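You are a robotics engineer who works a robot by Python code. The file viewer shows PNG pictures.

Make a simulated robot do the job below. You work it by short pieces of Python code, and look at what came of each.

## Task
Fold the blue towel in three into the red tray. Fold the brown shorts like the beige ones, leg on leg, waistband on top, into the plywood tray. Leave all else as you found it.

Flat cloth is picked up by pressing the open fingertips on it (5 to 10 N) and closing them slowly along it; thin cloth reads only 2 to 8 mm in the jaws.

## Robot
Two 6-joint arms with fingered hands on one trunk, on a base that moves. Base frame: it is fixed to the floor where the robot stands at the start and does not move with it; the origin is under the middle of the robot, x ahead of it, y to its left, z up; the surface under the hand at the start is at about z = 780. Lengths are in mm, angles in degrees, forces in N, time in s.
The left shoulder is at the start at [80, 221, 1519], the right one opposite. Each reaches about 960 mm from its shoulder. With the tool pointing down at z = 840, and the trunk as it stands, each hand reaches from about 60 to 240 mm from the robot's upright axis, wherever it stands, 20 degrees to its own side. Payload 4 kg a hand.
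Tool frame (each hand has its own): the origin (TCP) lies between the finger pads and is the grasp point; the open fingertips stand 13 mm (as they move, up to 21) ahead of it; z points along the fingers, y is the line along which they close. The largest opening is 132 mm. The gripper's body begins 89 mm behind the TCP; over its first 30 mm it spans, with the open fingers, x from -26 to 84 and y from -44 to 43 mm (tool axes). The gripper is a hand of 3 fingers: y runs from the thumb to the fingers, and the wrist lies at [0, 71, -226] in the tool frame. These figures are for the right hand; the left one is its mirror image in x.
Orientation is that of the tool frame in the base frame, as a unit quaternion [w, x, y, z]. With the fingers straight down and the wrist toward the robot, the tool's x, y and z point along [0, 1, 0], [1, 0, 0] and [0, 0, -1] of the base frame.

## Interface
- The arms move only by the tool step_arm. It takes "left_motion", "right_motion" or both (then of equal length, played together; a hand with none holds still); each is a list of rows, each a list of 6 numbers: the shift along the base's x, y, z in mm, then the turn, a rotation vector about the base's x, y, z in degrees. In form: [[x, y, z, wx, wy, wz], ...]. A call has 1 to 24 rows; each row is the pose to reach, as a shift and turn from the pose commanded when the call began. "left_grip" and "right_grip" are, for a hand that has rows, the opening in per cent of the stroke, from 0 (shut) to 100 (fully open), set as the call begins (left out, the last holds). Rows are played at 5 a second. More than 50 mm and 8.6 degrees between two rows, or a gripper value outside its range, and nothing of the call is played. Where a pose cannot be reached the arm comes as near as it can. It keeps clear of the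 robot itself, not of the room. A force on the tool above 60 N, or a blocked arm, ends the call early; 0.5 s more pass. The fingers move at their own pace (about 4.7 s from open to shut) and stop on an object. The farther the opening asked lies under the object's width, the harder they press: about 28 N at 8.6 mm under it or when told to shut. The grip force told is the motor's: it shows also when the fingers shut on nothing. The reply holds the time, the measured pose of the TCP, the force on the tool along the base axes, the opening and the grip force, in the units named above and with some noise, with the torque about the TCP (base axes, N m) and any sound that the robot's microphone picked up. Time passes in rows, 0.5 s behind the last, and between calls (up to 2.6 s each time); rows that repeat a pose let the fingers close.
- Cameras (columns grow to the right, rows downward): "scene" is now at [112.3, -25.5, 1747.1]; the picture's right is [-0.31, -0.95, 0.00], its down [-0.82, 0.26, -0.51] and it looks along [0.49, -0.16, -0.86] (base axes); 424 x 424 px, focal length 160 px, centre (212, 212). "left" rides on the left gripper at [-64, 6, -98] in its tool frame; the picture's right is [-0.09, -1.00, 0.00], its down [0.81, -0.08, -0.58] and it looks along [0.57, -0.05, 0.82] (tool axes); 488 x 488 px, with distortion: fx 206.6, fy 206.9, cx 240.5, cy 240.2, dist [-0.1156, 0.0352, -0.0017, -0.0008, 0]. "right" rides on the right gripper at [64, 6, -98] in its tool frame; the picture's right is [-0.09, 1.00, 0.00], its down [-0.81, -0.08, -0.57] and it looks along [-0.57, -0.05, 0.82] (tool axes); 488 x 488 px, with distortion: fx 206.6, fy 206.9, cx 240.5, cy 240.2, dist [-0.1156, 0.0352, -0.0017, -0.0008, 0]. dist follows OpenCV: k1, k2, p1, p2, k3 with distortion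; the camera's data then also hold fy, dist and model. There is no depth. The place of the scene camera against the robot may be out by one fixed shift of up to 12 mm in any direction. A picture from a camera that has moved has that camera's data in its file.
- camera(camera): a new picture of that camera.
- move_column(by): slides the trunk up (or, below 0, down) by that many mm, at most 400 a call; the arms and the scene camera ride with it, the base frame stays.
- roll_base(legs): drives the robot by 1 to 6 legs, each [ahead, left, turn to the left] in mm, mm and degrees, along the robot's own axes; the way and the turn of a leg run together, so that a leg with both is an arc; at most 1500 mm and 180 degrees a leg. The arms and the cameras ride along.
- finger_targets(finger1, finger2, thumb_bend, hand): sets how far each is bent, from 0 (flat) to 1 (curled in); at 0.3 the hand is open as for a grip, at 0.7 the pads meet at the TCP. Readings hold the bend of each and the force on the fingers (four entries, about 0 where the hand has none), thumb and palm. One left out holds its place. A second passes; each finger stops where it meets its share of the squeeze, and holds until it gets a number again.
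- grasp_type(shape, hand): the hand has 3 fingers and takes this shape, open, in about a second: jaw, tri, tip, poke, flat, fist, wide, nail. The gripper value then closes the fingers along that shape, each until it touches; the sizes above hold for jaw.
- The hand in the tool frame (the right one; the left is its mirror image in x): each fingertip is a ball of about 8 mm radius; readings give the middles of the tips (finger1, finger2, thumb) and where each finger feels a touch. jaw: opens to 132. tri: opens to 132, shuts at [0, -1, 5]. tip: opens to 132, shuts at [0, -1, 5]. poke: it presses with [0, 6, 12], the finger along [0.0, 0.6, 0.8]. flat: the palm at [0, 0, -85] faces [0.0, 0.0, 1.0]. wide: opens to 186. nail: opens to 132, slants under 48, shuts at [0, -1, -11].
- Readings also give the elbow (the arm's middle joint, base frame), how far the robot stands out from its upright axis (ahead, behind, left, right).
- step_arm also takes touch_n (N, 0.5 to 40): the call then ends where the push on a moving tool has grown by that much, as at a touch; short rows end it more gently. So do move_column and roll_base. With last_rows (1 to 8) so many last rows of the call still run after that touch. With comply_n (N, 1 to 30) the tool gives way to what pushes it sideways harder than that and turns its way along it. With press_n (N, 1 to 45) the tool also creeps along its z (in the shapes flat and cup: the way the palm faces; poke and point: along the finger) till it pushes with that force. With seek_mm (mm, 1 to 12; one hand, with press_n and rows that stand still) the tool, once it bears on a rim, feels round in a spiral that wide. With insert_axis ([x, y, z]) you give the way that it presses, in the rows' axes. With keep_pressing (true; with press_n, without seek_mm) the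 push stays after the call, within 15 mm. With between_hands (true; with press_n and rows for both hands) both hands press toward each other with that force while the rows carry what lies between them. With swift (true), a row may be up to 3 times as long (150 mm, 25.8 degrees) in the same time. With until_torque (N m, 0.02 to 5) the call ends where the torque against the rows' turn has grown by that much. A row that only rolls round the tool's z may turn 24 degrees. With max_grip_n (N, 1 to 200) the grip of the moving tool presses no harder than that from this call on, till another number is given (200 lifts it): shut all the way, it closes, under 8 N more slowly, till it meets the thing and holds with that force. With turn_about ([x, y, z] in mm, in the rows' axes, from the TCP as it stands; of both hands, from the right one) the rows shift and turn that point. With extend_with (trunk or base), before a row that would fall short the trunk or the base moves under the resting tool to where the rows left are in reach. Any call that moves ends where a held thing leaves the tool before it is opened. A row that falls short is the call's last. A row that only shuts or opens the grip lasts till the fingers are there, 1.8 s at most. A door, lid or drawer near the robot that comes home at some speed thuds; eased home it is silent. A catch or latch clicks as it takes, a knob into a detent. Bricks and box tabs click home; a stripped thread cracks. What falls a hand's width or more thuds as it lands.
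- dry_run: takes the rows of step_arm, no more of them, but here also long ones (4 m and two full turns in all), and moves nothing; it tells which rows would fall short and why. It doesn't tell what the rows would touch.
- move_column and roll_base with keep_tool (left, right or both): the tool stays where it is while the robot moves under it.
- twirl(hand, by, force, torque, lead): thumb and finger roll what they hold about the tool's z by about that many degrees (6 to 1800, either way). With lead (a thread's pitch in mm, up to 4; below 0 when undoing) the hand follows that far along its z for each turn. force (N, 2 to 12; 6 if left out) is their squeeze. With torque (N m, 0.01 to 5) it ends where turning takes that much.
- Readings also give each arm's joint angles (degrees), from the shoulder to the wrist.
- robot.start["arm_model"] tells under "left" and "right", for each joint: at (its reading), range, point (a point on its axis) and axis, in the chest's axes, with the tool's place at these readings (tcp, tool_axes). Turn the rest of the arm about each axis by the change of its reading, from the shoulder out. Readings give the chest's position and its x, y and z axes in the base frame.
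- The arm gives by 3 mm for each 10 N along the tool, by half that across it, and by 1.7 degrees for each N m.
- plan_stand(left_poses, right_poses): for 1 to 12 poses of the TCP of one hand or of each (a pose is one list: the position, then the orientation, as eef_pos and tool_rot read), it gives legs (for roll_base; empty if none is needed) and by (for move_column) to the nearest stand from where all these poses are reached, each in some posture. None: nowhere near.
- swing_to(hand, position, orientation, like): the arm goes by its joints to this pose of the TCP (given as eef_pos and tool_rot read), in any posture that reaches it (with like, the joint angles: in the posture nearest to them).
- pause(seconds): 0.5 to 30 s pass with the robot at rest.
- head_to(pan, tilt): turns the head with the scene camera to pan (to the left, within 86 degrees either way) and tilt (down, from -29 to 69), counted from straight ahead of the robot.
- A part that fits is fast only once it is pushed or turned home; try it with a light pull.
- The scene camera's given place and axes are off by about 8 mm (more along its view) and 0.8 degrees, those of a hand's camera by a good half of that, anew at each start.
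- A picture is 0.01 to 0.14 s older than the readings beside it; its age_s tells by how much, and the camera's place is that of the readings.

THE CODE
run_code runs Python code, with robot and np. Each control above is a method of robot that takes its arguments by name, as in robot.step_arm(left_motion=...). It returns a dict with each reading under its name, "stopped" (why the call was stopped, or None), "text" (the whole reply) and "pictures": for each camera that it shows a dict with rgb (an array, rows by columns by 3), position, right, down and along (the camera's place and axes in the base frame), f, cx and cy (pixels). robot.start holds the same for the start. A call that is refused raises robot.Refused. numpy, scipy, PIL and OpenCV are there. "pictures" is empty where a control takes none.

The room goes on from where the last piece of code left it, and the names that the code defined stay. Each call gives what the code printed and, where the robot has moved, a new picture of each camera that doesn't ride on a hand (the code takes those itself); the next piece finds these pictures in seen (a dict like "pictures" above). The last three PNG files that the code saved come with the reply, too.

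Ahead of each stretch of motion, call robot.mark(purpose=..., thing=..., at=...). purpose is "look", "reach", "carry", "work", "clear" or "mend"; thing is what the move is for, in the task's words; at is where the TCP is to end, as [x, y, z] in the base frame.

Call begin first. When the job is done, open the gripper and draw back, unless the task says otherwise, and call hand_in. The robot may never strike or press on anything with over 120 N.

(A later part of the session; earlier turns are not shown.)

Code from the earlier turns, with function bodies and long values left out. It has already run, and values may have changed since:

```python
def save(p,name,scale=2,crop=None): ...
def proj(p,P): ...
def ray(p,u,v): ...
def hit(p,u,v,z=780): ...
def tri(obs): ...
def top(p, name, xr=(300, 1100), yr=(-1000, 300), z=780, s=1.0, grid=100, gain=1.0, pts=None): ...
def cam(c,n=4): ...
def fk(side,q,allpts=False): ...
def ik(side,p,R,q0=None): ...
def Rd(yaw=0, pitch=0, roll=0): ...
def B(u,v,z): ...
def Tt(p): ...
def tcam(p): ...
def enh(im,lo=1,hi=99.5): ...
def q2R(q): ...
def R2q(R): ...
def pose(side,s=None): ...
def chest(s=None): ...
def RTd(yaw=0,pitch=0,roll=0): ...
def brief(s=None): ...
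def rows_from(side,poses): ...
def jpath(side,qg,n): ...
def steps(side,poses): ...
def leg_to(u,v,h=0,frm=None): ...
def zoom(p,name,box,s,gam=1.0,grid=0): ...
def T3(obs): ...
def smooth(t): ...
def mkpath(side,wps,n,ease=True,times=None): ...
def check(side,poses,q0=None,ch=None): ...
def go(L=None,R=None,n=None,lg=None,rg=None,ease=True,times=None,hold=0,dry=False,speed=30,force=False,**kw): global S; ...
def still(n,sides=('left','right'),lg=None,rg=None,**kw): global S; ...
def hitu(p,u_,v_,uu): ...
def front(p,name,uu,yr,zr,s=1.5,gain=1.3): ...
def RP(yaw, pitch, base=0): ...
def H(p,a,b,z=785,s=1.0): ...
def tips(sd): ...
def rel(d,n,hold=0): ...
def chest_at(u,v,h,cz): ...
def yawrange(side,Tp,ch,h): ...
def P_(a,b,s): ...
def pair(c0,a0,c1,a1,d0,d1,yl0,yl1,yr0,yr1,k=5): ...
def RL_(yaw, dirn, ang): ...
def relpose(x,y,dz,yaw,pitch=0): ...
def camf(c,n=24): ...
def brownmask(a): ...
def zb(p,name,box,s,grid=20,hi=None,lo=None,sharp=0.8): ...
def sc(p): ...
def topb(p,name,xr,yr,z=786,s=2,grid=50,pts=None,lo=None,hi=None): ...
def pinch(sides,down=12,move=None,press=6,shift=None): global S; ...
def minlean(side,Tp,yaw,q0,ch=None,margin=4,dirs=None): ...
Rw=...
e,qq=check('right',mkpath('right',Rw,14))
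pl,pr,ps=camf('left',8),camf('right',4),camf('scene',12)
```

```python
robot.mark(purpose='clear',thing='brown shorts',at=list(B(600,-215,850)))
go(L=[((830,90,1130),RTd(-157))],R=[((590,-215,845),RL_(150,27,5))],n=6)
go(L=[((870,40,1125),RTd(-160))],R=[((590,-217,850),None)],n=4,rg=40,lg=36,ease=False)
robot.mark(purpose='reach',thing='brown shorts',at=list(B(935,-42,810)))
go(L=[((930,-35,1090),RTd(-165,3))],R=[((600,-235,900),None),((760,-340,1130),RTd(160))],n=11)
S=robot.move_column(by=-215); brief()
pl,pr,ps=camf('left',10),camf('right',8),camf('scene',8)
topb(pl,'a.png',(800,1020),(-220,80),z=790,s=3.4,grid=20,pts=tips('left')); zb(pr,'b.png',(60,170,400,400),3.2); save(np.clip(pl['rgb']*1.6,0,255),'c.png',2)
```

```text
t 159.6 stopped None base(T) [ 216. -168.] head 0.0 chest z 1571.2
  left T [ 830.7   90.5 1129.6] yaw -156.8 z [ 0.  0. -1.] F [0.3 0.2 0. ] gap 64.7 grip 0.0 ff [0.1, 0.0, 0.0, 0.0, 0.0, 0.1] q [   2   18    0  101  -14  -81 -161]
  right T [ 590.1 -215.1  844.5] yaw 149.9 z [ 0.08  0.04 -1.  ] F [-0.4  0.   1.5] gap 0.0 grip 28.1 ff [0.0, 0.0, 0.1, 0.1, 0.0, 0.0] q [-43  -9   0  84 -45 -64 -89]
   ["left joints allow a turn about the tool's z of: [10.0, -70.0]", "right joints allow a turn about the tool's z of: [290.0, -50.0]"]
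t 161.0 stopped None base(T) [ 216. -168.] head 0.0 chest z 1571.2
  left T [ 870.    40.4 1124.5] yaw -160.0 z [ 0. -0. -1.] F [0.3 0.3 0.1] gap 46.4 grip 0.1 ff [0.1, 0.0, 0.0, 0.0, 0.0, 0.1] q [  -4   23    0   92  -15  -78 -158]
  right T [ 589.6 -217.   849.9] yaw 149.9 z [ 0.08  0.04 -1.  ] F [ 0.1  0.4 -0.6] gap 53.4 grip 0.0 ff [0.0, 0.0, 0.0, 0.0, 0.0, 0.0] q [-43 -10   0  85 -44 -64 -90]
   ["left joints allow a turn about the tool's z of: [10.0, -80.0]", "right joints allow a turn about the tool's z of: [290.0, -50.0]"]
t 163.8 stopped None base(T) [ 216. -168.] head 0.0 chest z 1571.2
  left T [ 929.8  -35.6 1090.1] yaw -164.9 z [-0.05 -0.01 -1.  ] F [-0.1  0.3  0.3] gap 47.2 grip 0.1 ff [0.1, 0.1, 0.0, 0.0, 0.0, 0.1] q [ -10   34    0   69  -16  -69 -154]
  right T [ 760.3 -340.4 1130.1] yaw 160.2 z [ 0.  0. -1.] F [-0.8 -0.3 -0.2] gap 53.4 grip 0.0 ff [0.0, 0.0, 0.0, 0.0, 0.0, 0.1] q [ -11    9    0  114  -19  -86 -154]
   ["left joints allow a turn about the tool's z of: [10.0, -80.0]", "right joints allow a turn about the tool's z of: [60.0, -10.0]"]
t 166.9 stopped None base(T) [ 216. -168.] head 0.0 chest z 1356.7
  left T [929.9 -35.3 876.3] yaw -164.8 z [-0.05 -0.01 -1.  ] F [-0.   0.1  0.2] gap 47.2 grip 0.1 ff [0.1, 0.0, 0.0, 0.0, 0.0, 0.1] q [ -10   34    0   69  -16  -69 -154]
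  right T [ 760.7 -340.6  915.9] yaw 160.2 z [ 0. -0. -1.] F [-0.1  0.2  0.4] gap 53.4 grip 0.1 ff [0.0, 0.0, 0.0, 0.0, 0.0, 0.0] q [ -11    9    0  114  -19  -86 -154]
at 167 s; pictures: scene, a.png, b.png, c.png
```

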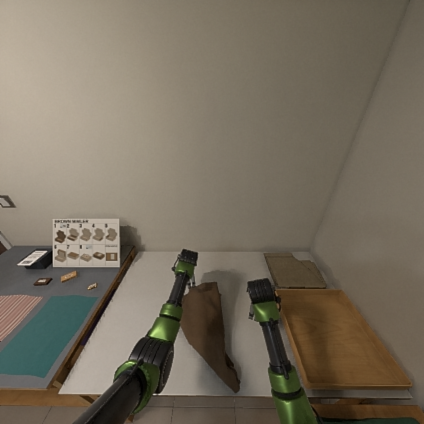

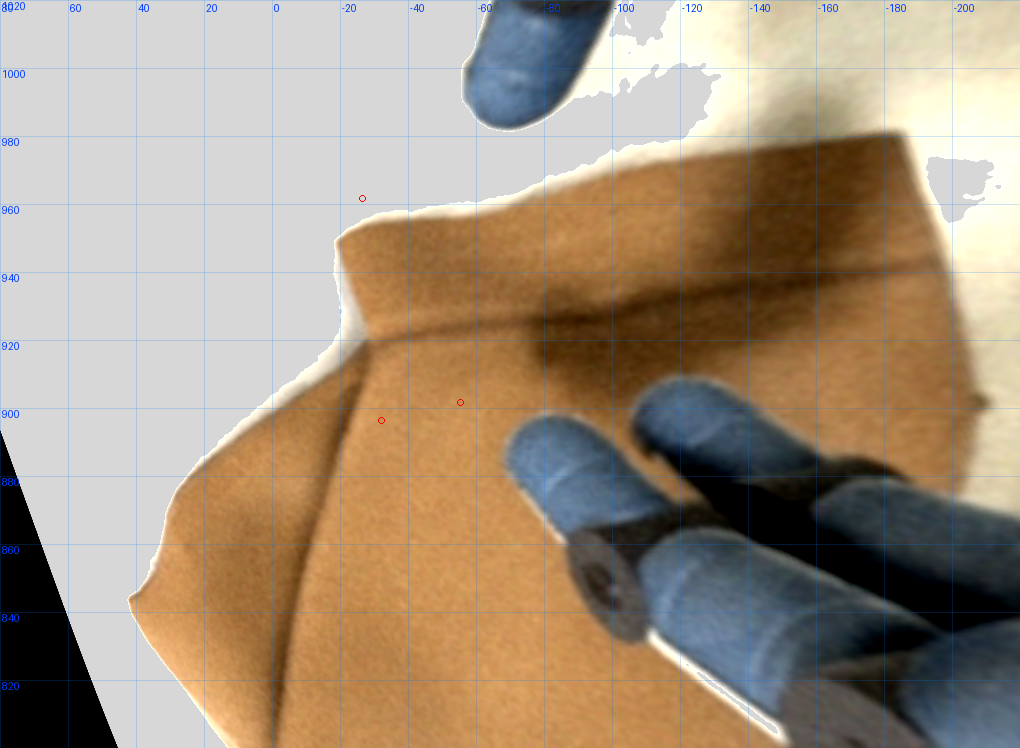

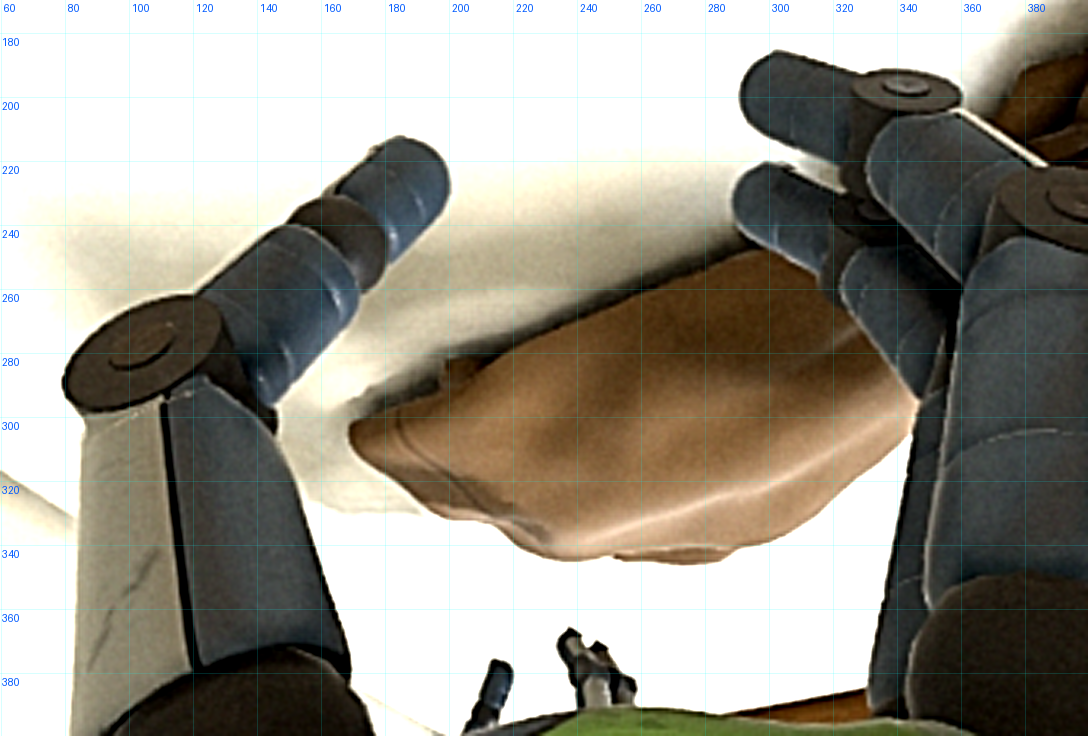

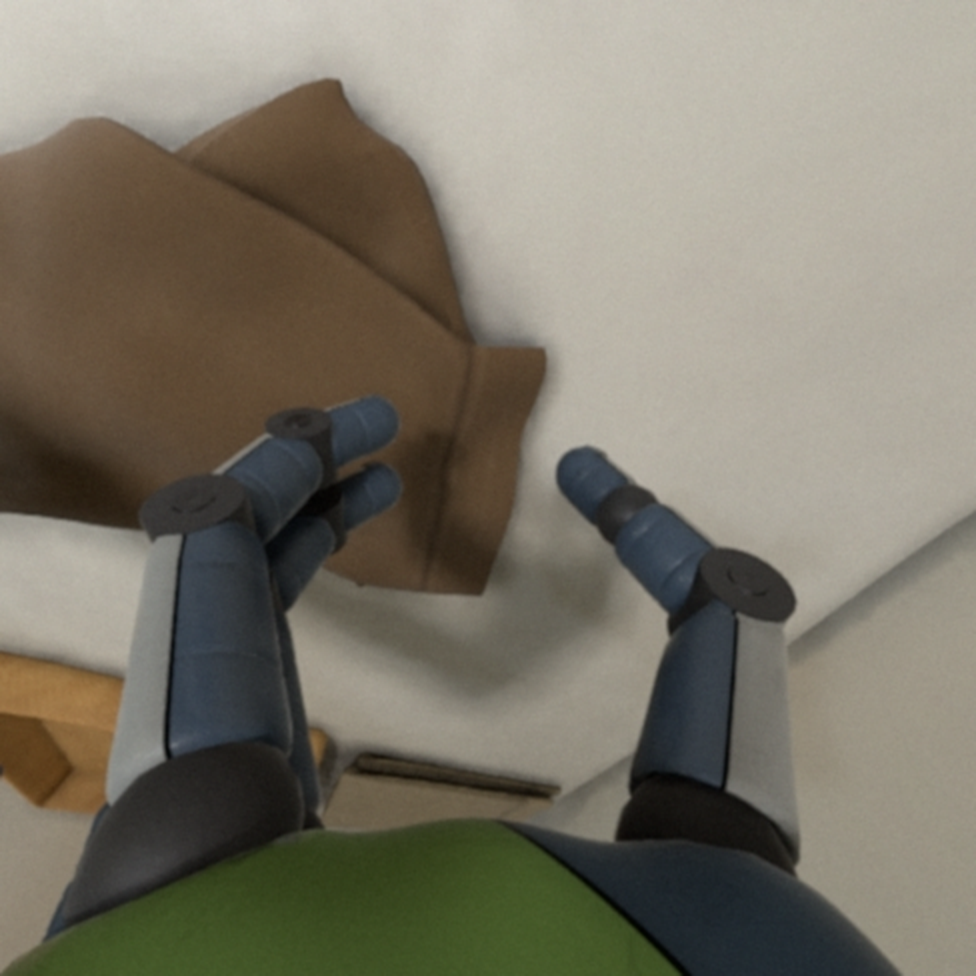

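```python
robot.mark(purpose='reach',thing='brown shorts',at=list(B(945,-42,800)))
if go(L=[((944,-42,835),RTd(-170,5)),((945,-42,810),RTd(-170,5))],lg=23,n=5):
    pl=camf('left',6); topb(pl,'a.png',(860,1020),(-140,40),z=790,s=4,grid=20,pts=tips('left')); print(np.round(tips('left')))
```

```text
t 168.4 stopped None base(T) [ 216. -168.] head 0.0 chest z 1356.9
  left T [944.9 -41.9 809. ] yaw -170.1 z [-0.09 -0.01 -1.  ] F [-0.2  0.2  0.3] gap 30.0 grip 0.1 ff [0.1, 0.0, 0.0, 0.1, 0.0, 0.0] q [  -9   39    0   50  -14  -56 -156]
  right T [ 760.3 -340.7  915. ] yaw 160.2 z [ 0. -0. -1.] F [-0.4 -0.2  0.7] gap 53.4 grip 0.1 ff [0.0, 0.1, 0.0, 0.0, 0.0, 0.0] q [ -11    9    0  114  -19  -86 -154]
   ["left joints allow a turn about the tool's z of: [10.0, -40.0]"]
[[920. -34. 807.]
 [924. -58. 807.]
 [968. -38. 803.]]
at 168 s; pictures: scene, a.png
```

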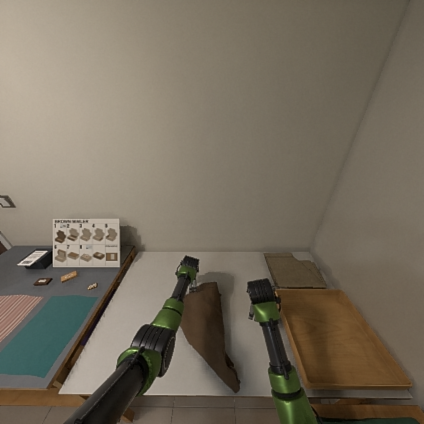

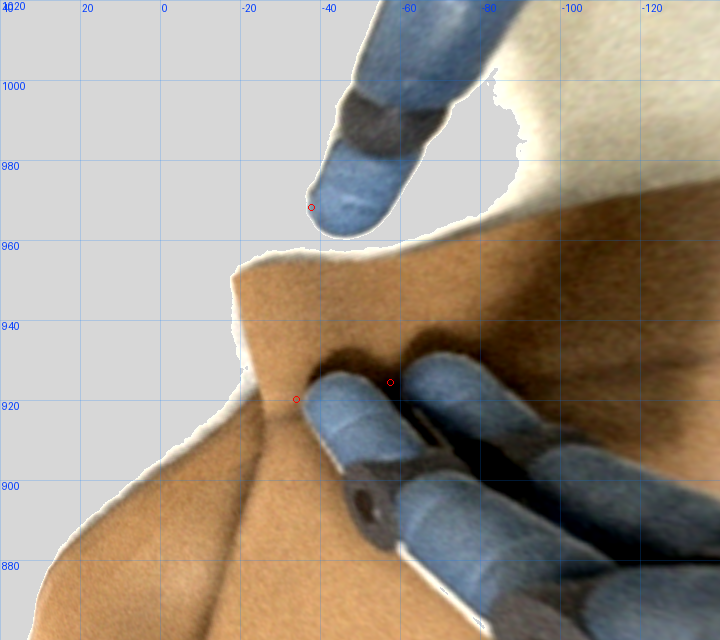

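```python
robot.mark(purpose='work',thing='brown shorts',at=list(B(900,20,900)))
pinch(['left'],down=10,shift={'left':(-1,-2)})
pl=camf('left',4); save(np.clip(pl['rgb']*1.6,0,255),'a.png',1.8)
go(L=[((928,-44,830),None),((905,-10,890),RTd(-165,0))],n=6)
pl,pr=camf('left',4),camf('right',4); save(np.clip(pl['rgb']*1.6,0,255),'b.png',1.8); zb(pr,'c.png',(60,170,400,400),3.2)
```

```text
t 169.7 stopped None base(T) [ 216. -168.] head 0.0 chest z 1357.0
  left T [943.8 -43.8 797.7] yaw -170.2 z [-0.09 -0.01 -1.  ] F [0.1 0.9 5.3] gap 29.6 grip 0.1 ff [0.0, 0.0, 0.0, 0.0, 0.0, 0.1] q [ -10   39    0   47  -14  -54 -155]
  right T [ 760.2 -340.6  914.9] yaw 160.2 z [ 0. -0. -1.] F [-0.4  0.1  0.6] gap 53.4 grip 0.1 ff [0.0, 0.0, 0.0, 0.0, 0.1, 0.0] q [ -11    9    0  113  -19  -86 -154]
   ["left joints allow a turn about the tool's z of: [10.0, -40.0]"]
t 172.0 stopped None base(T) [ 216. -168.] head 0.0 chest z 1356.9
  left T [931.3 -46.2 798.9] yaw -170.1 z [-0.08 -0.01 -1.  ] F [-0.1  0.4  4.9] gap 0.0 grip 28.6 ff [0.1, 0.0, 0.1, 0.0, 0.0, 0.0] q [ -10   36    0   53  -14  -56 -156]
  right T [ 760.1 -340.7  914.9] yaw 160.2 z [ 0. -0. -1.] F [-0.3 -0.1  0.7] gap 53.4 grip 0.1 ff [0.1, 0.0, 0.1, 0.1, 0.1, 0.0] q [ -11    9    0  113  -19  -86 -154]
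   ["left joints allow a turn about the tool's z of: [10.0, -50.0]"]
t 173.8 stopped None base(T) [ 216. -168.] head 0.0 chest z 1356.9
  left T [903.8  -9.9 887.4] yaw -164.9 z [-0.01 -0.   -1.  ] F [ 0.2 -0.6 -0.3] gap 0.0 grip 28.3 ff [0.1, 0.0, 0.1, 0.0, 0.0, 0.1] q [  -8   28    0   81  -16  -72 -157]
  right T [ 760.4 -340.6  914.9] yaw 160.2 z [ 0. -0. -1.] F [-0.8 -0.3  0.6] gap 53.4 grip 0.0 ff [0.1, 0.0, 0.1, 0.0, 0.0, 0.0] q [ -11    9    0  113  -19  -86 -154]
   ["left joints allow a turn about the tool's z of: [10.0, -100.0]"]
at 174 s; pictures: scene, a.png, b.png, c.png
```

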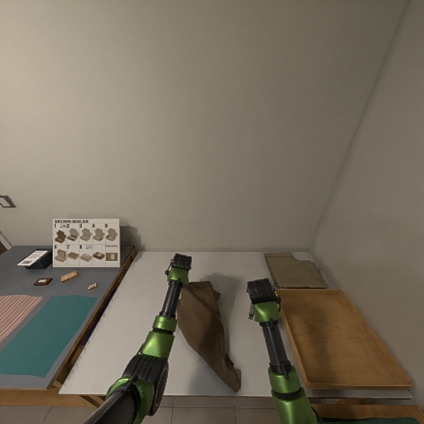

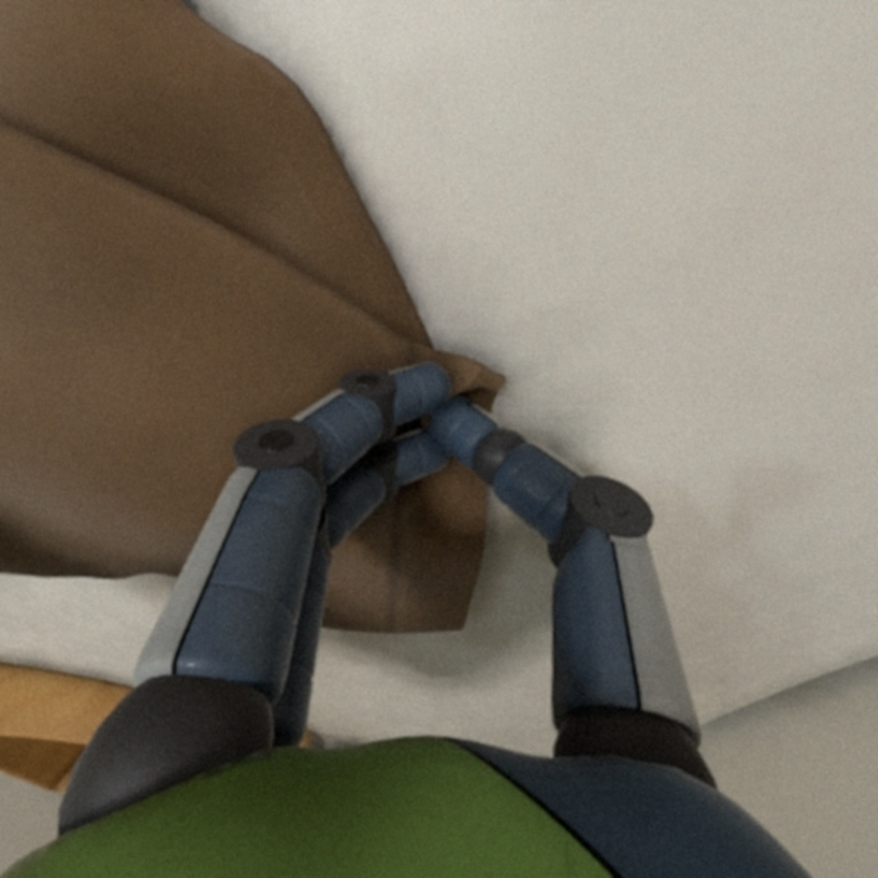

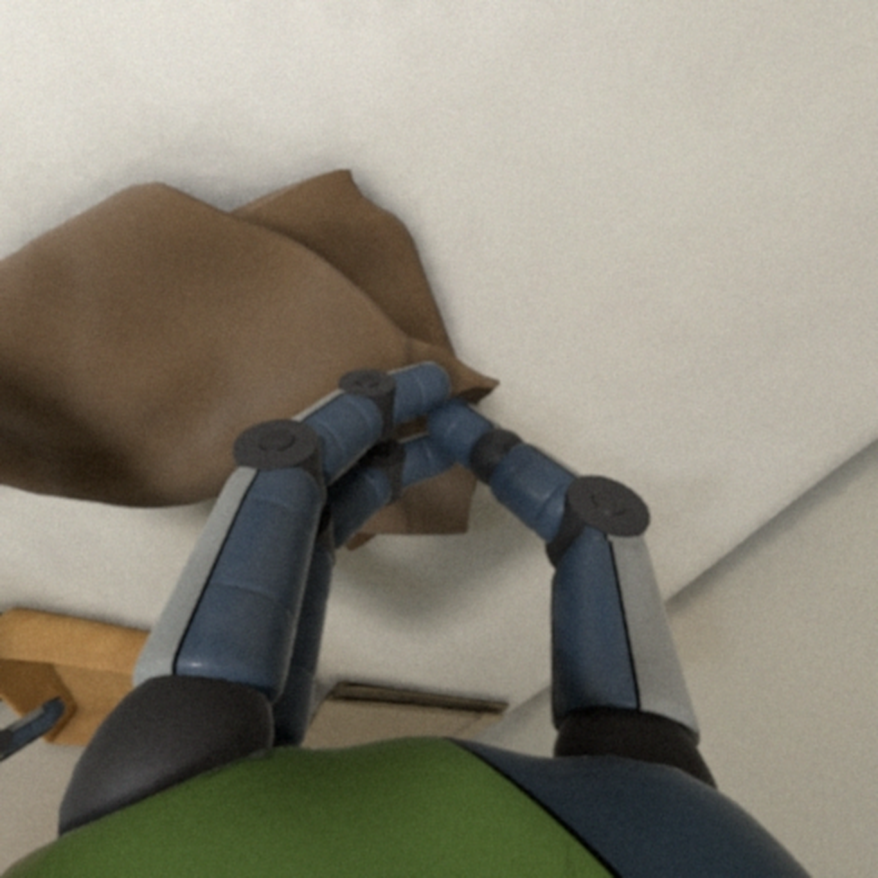

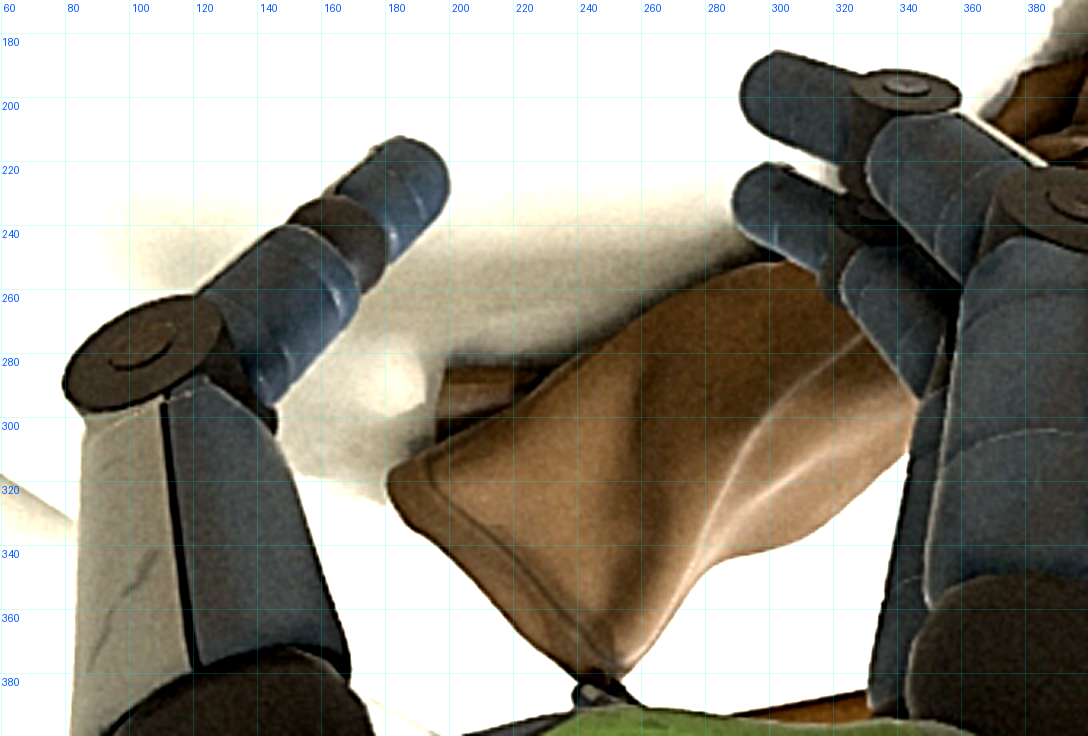

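```python
robot.mark(purpose='work',thing='brown shorts',at=list(B(880,140,1000)))
go(L=[((890,70,950),RTd(-160)),((880,140,1000),RTd(-155))],n=10)
pl,pr,ps=camf('left',4),camf('right',6),camf('scene',8); save(np.clip(pl['rgb']*1.6,0,255),'a.png',1.8); zb(pr,'b.png',(120,200,370,410),4.2); topb(sc(ps),'c.png',(500,1100),(-350,250),z=795,s=1.6)
```

```text
t 176.4 stopped None base(T) [ 216. -168.] head 0.0 chest z 1356.9
  left T [880.2 140.4 999.4] yaw -155.3 z [ 0.   -0.01 -1.  ] F [-0.  -0.9 -0.9] gap 0.0 grip 28.2 ff [0.0, 0.0, 0.0, 0.0, 0.0, 0.0] q [   7   30    0   96  -11  -88 -165]
  right T [ 760.5 -340.2  914.9] yaw 160.2 z [ 0. -0. -1.] F [-0.8  0.2  0.6] gap 53.4 grip 0.1 ff [0.0, 0.0, 0.1, 0.0, 0.0, 0.0] q [ -11    9    0  114  -19  -86 -154]
   ["left joints allow a turn about the tool's z of: [0.0, -70.0]"]
at 177 s; pictures: scene, a.png, b.png, c.png
```

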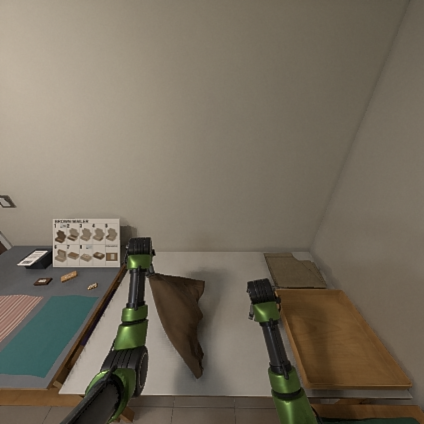

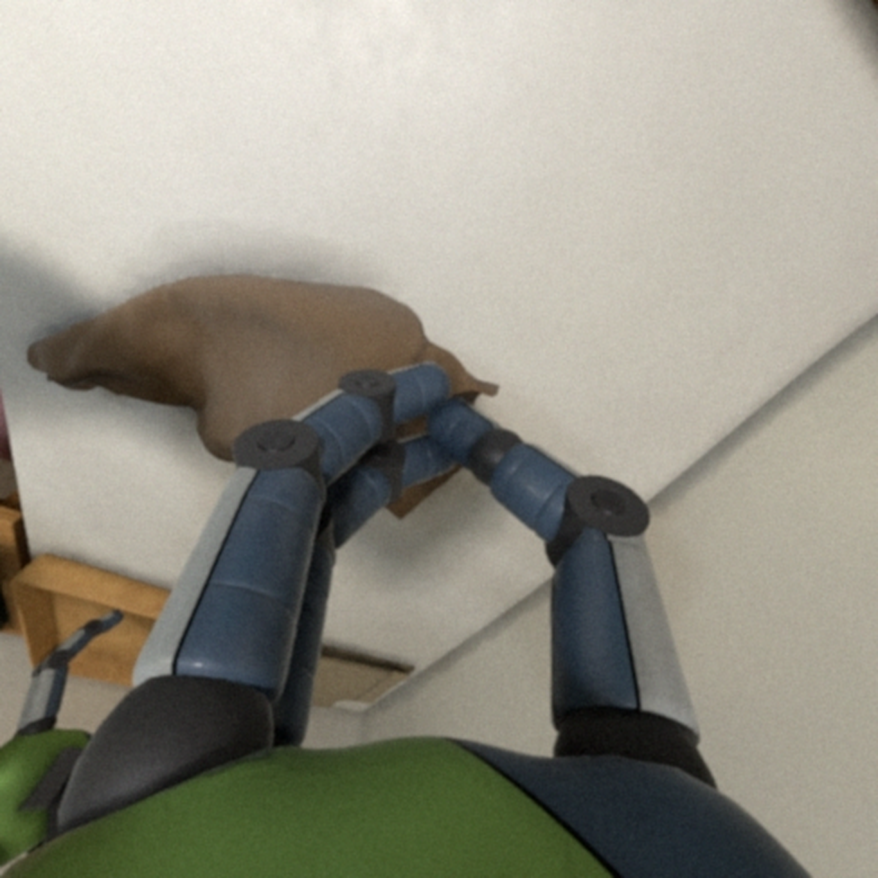

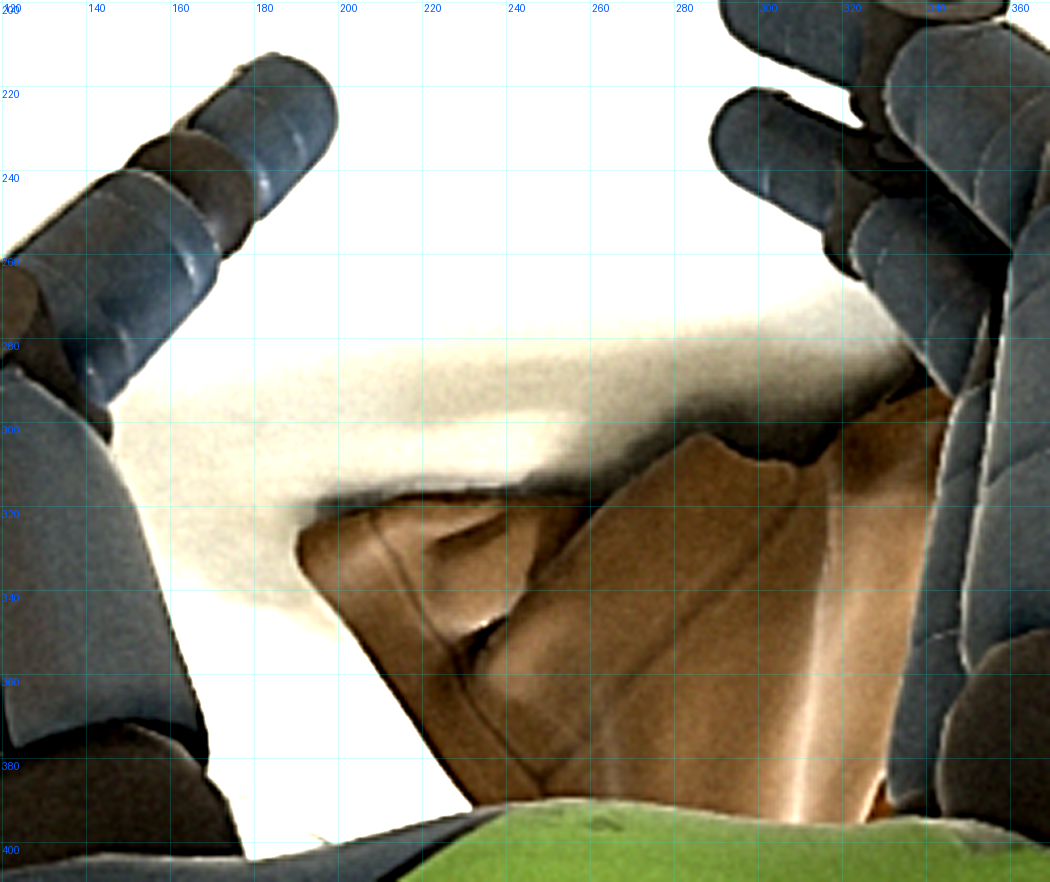

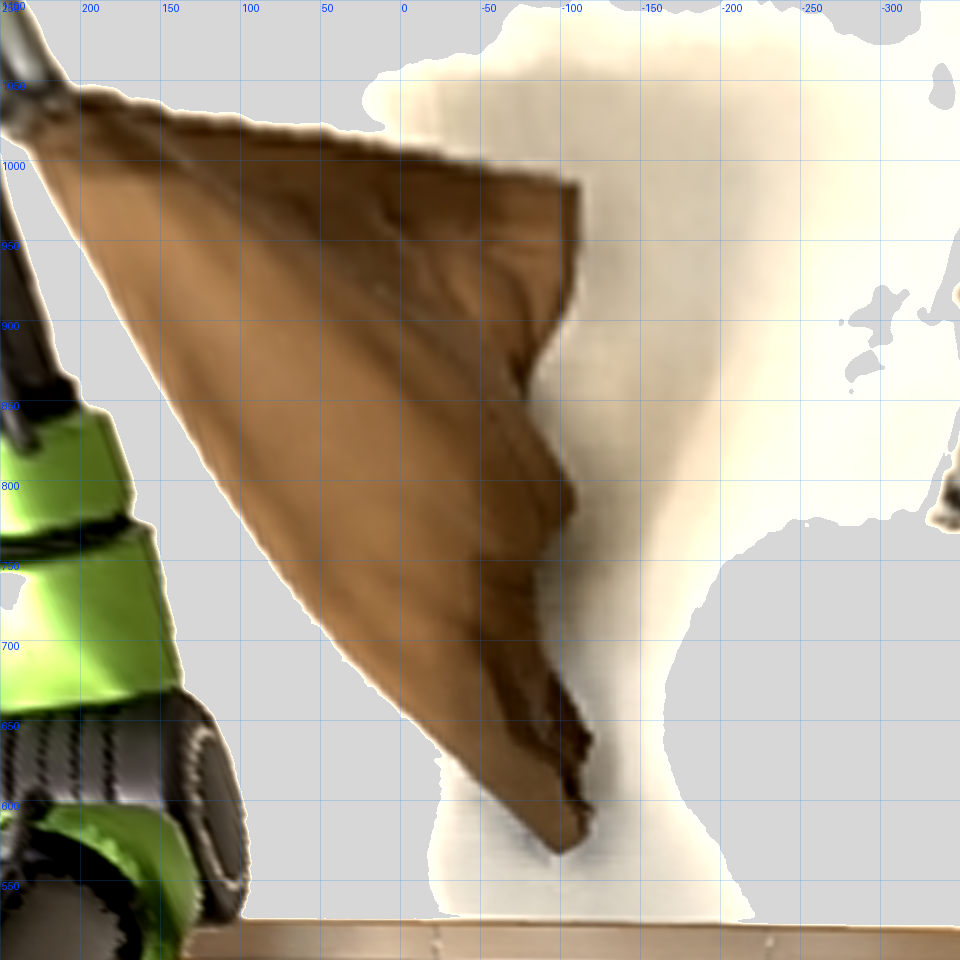

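```python
robot.mark(purpose='work',thing='brown shorts',at=list(B(900,60,1190)))
go(L=[((895,100,1100),RTd(-158)),((905,60,1190),RTd(-160))],n=10)
```

```text
t 179.3 stopped None base(T) [ 216. -168.] head 0.0 chest z 1356.9
  left T [ 904.9   59.3 1190.3] yaw -159.7 z [-0.  0. -1.] F [ 0.1 -0.3 -2.1] gap 0.0 grip 28.3 ff [0.0, 0.0, 0.0, 0.0, 0.0, 0.1] q [  -2   52    0   95  -15 -108 -168]
  right T [ 760.5 -340.4  914.8] yaw 160.2 z [ 0. -0. -1.] F [-0.5  0.1  0.4] gap 53.4 grip 0.0 ff [0.1, 0.0, 0.0, 0.0, 0.0, 0.0] q [ -11    9    0  114  -19  -86 -154]
   ["left joints allow a turn about the tool's z of: [0.0, -40.0]"]
at 179 s; pictures: scene
```

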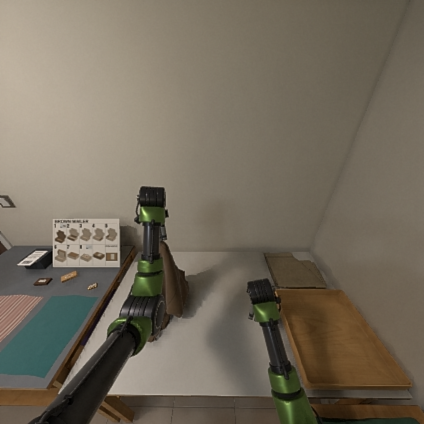

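```python
pl,pr,ps=camf('left',3),camf('right',4),camf('scene',4); save(np.clip(pl['rgb']*1.6,0,255),'a.png',1.8); zb(pr,'b.png',(120,230,370,420),4.2); zb(ps,'c.png',(135,210,235,380),6,10)
```

```text
at 180 s; pictures: a.png, b.png, c.png
```

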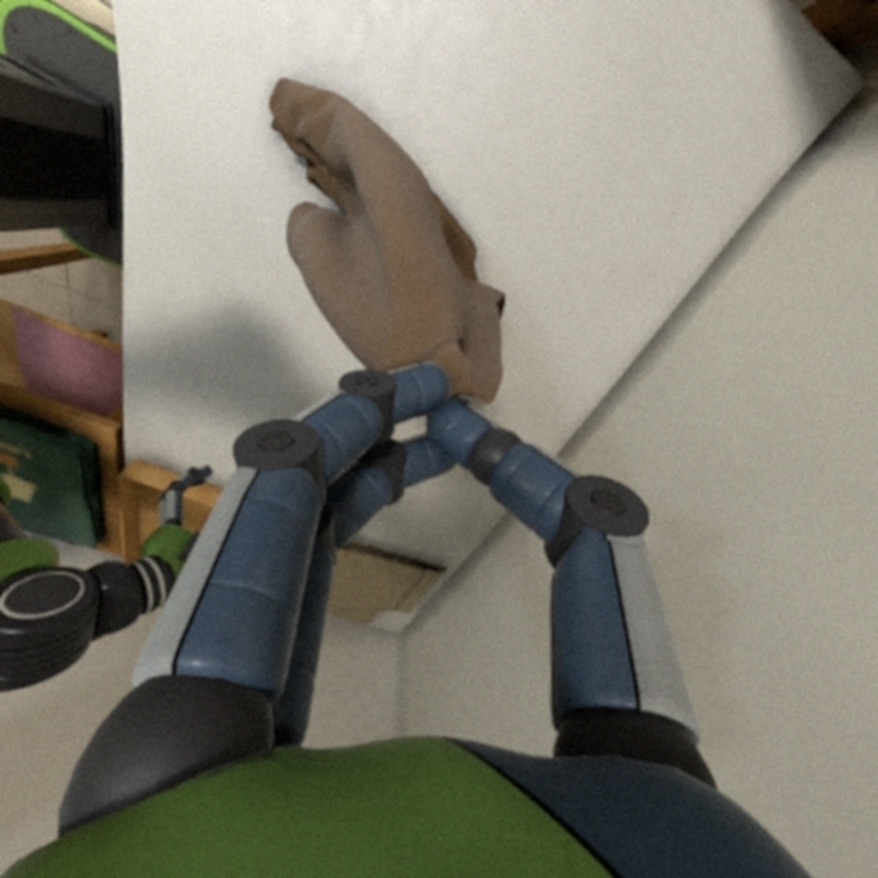

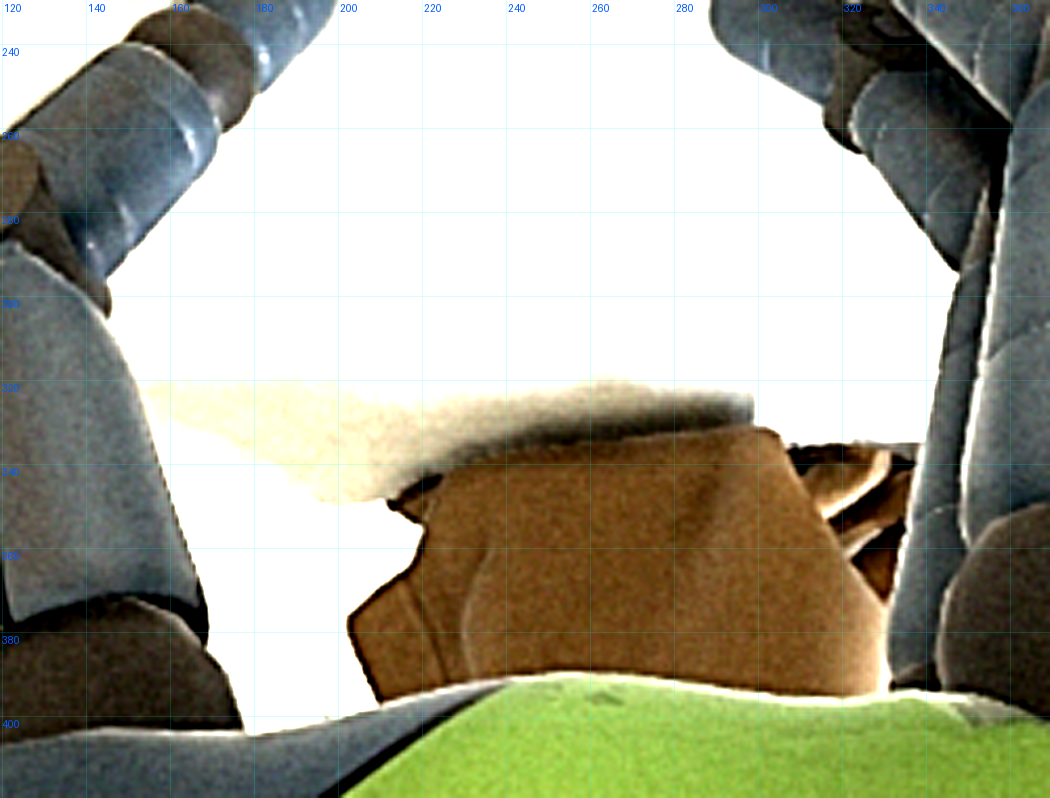

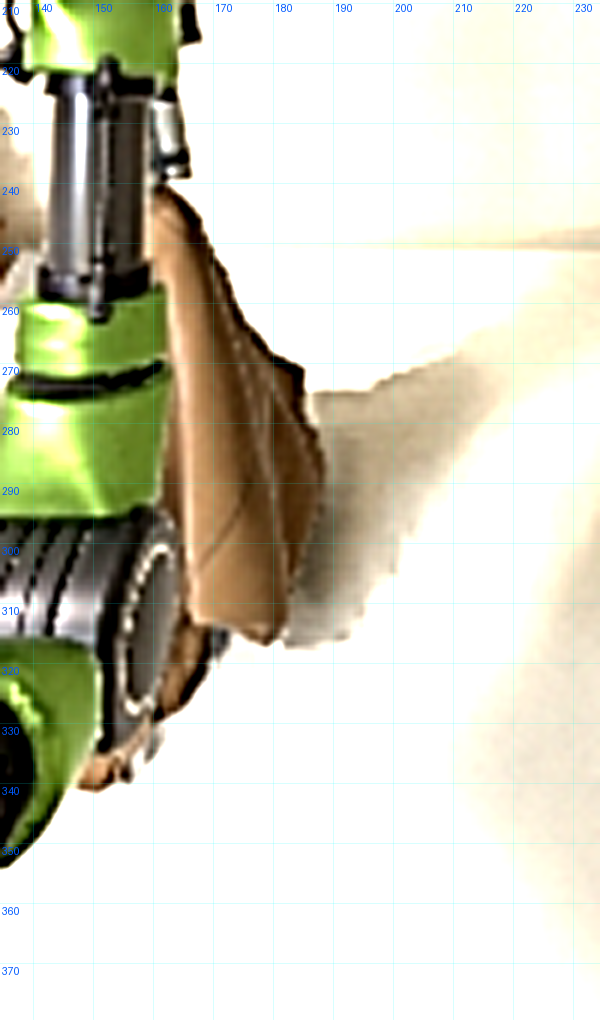

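```python
pl8,pr8,ps8=camf('left',6),camf('right',6),camf('scene',6)
zoom(pl8,'a.png',(230,110,310,240),8,0.7,10)
print(T3([(pr8,202,378),(pl8,*P_(504,293,1.8))]),T3([(pr8,202,378),(sc(ps8),184.5,271)]),T3([(pr8,202,378),(sc(ps8),184.5,271),(pl8,*P_(504,293,1.8))]))
print('seam end',T3([(pr8,214,369),(pl8,*P_(477,281,1.8))]))
print('bulge',T3([(pr8,231,378),(sc(ps8),188.5,286)]))
```

```text
(array([1021.8,   42.9,  821.4]), array([7.3, 7.4])) (array([1018.9,    9.1,  838.3]), array([0.8, 0.3])) (array([1022.1,   29.3,  825.5]), array([ 4.2,  3.4, 12.3]))
seam end (array([988. ,  38.9, 808.3]), array([7.5, 7.7]))
bulge (array([915.8, -32.3, 859.9]), array([5.3, 1.9]))
at 180 s; pictures: a.png
```

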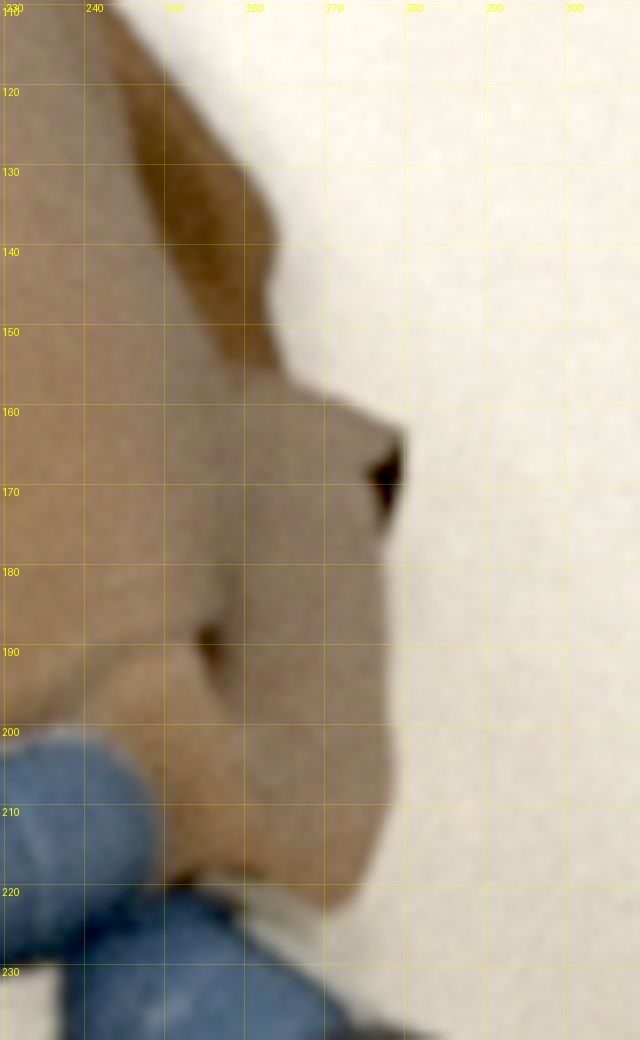

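```python
robot.mark(purpose='reach',thing='brown shorts',at=list(B(930,-30,850)))
S=robot.roll_base(legs=[leg_to(262,-50,0)],keep_tool='left'); brief()
robot.mark(purpose='work',thing='brown shorts',at=list(B(790,245,955)))
go(L=[((870,115,1140),RL_(-160,0,8)),((825,185,1050),RL_(-158,0,8)),((790,245,955),RTd(-155))],R=[((850,-170,910),RTd(165))],n=16,rg=30)
pl,pr,ps=camf('left',3),camf('right',6),camf('scene',8); zb(pr,'b.png',(90,200,370,420),3.8); topb(sc(ps),'c.png',(550,1100),(-250,350),z=795,s=1.6)
```

```text
t 183.7 stopped None base(T) [259. -57.] head -0.4 chest z 1356.9
  left T [ 906.2   52.5 1191.1] yaw -160.0 z [ 0.  0. -1.] F [ 0.2  0.4 -1.7] gap 0.0 grip 27.9 ff [0.1, 0.0, 0.1, 0.1, 0.0, 0.0] q [ -15   49    0  101  -24 -114 -162]
  right T [ 806.4 -229.   914.9] yaw 159.8 z [ 0. -0. -1.] F [0.2 0.6 0.4] gap 53.4 grip 0.0 ff [0.1, 0.0, 0.1, 0.0, 0.0, 0.0] q [ -11    9    0  114  -19  -86 -154]
t 187.5 stopped None base(T) [259. -57.] head -0.4 chest z 1356.9
  left T [789.6 246.1 954.7] yaw -155.2 z [-0. -0. -1.] F [ 0.6 -0.4  0.4] gap 0.0 grip 27.9 ff [0.0, 0.0, 0.0, 0.0, 0.1, 0.1] q [   8    9    0  121  -11  -91 -167]
  right T [ 850.3 -169.2  909.8] yaw 164.8 z [-0. -0. -1.] F [-0.5 -0.4  0.2] gap 39.8 grip 0.1 ff [0.0, 0.0, 0.0, 0.0, 0.1, 0.1] q [ -17   16    0  103  -20  -83 -153]
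   ["left joints allow a turn about the tool's z of: [0.0, -60.0]", "right joints allow a turn about the tool's z of: [60.0, -20.0]"]
at 188 s; pictures: scene, b.png, c.png
```

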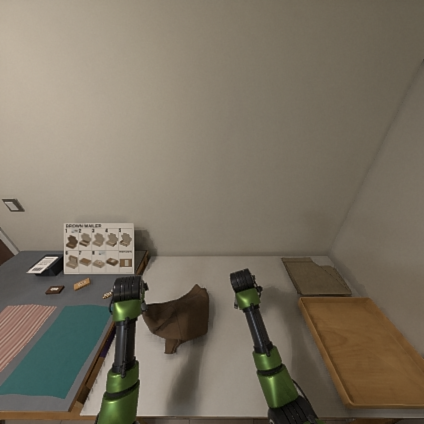

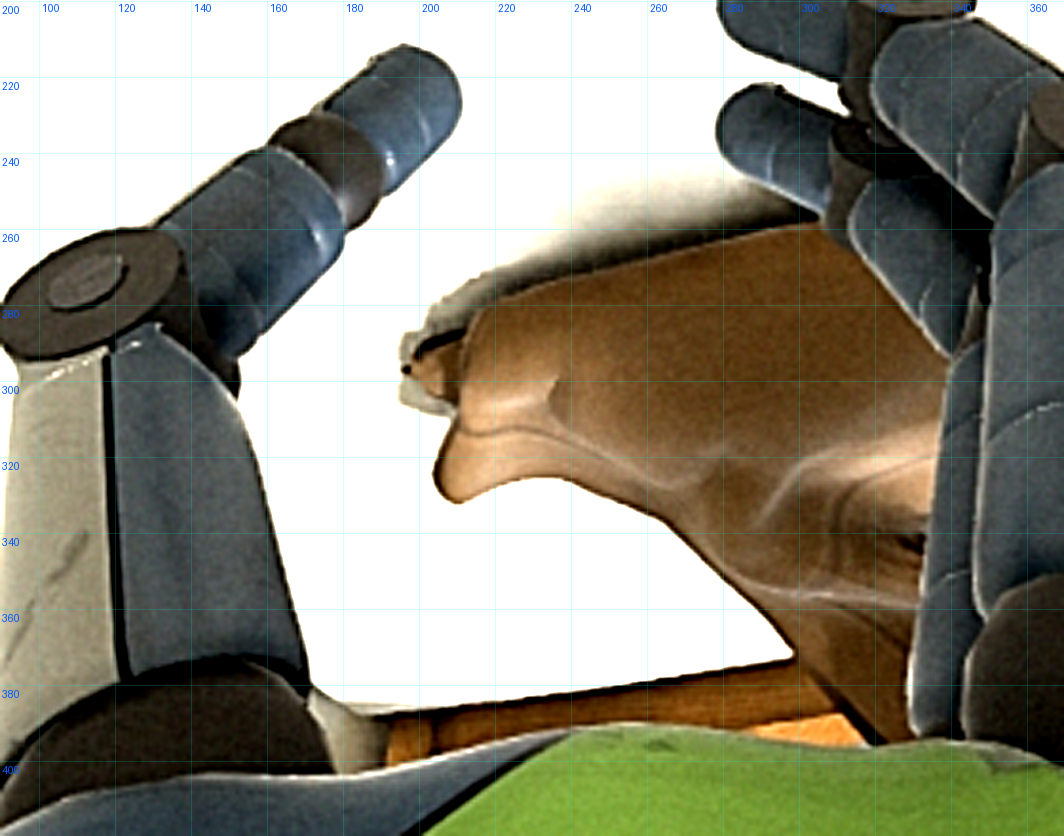

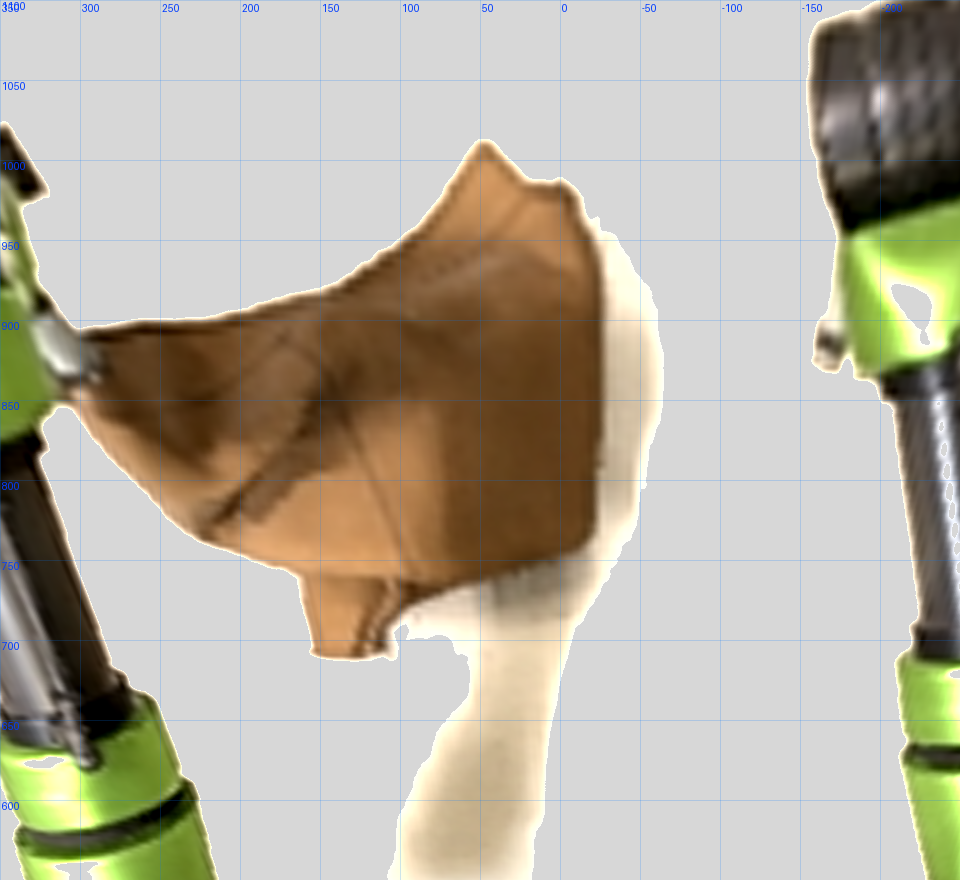

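```python
q=sc(ps); tip=proj(q,B(1011,47,795)); print(tip)
for a in [(209,332),(204,325),(206,330)]: print(T3([(pr,*a),(q,*tip)]))
print(T3([(pr,210,313),(q,*proj(q,B(983,17,795)))]))
zb(pl,'a.png',(200,150,420,340),4.5)
for (ub,vb) in [(259,-57),(310,-20),(325,10)]:
    print(ub,vb,minlean('right',(995,47,803),185,[-20,30,0,60,-20,-50,-160],ch=chest_at(ub,vb,0,1357),margin=2),minlean('right',(995,47,803),185,[-20,30,0,60,-20,-50,-160],ch=chest_at(ub,vb,0,1290),margin=2))
```

```text
[196.15752366 283.89473113]
(array([986.3,  43.9, 825.4]), array([1.5, 0.4]))
(array([998.6,  45.7, 808.7]), array([1.3, 0.4]))
(array([991.9,  44.5, 819.6]), array([0.8, 0.2]))
(array([971.7,  16. , 809.7]), array([0.7, 0.2]))
259 -57 (10, 26, array([ -29.,   49.,    0.,   26.,  -31.,  -31., -135.])) (0, 26, array([ -29.,   56.,    0.,   26.,  -21.,  -46., -147.]))
310 -20 (0, 25, array([ -28.,   39.,    0.,   47.,  -19.,  -50., -150.])) (0, 25, array([ -28.,   38.,    0.,   60.,  -16.,  -61., -154.]))
325 10 (0, 24, array([ -26.,   33.,    0.,   58.,  -16.,  -54., -154.])) (0, 24, array([ -26.,   32.,    0.,   69.,  -15.,  -65., -157.]))
at 188 s; pictures: a.png
```

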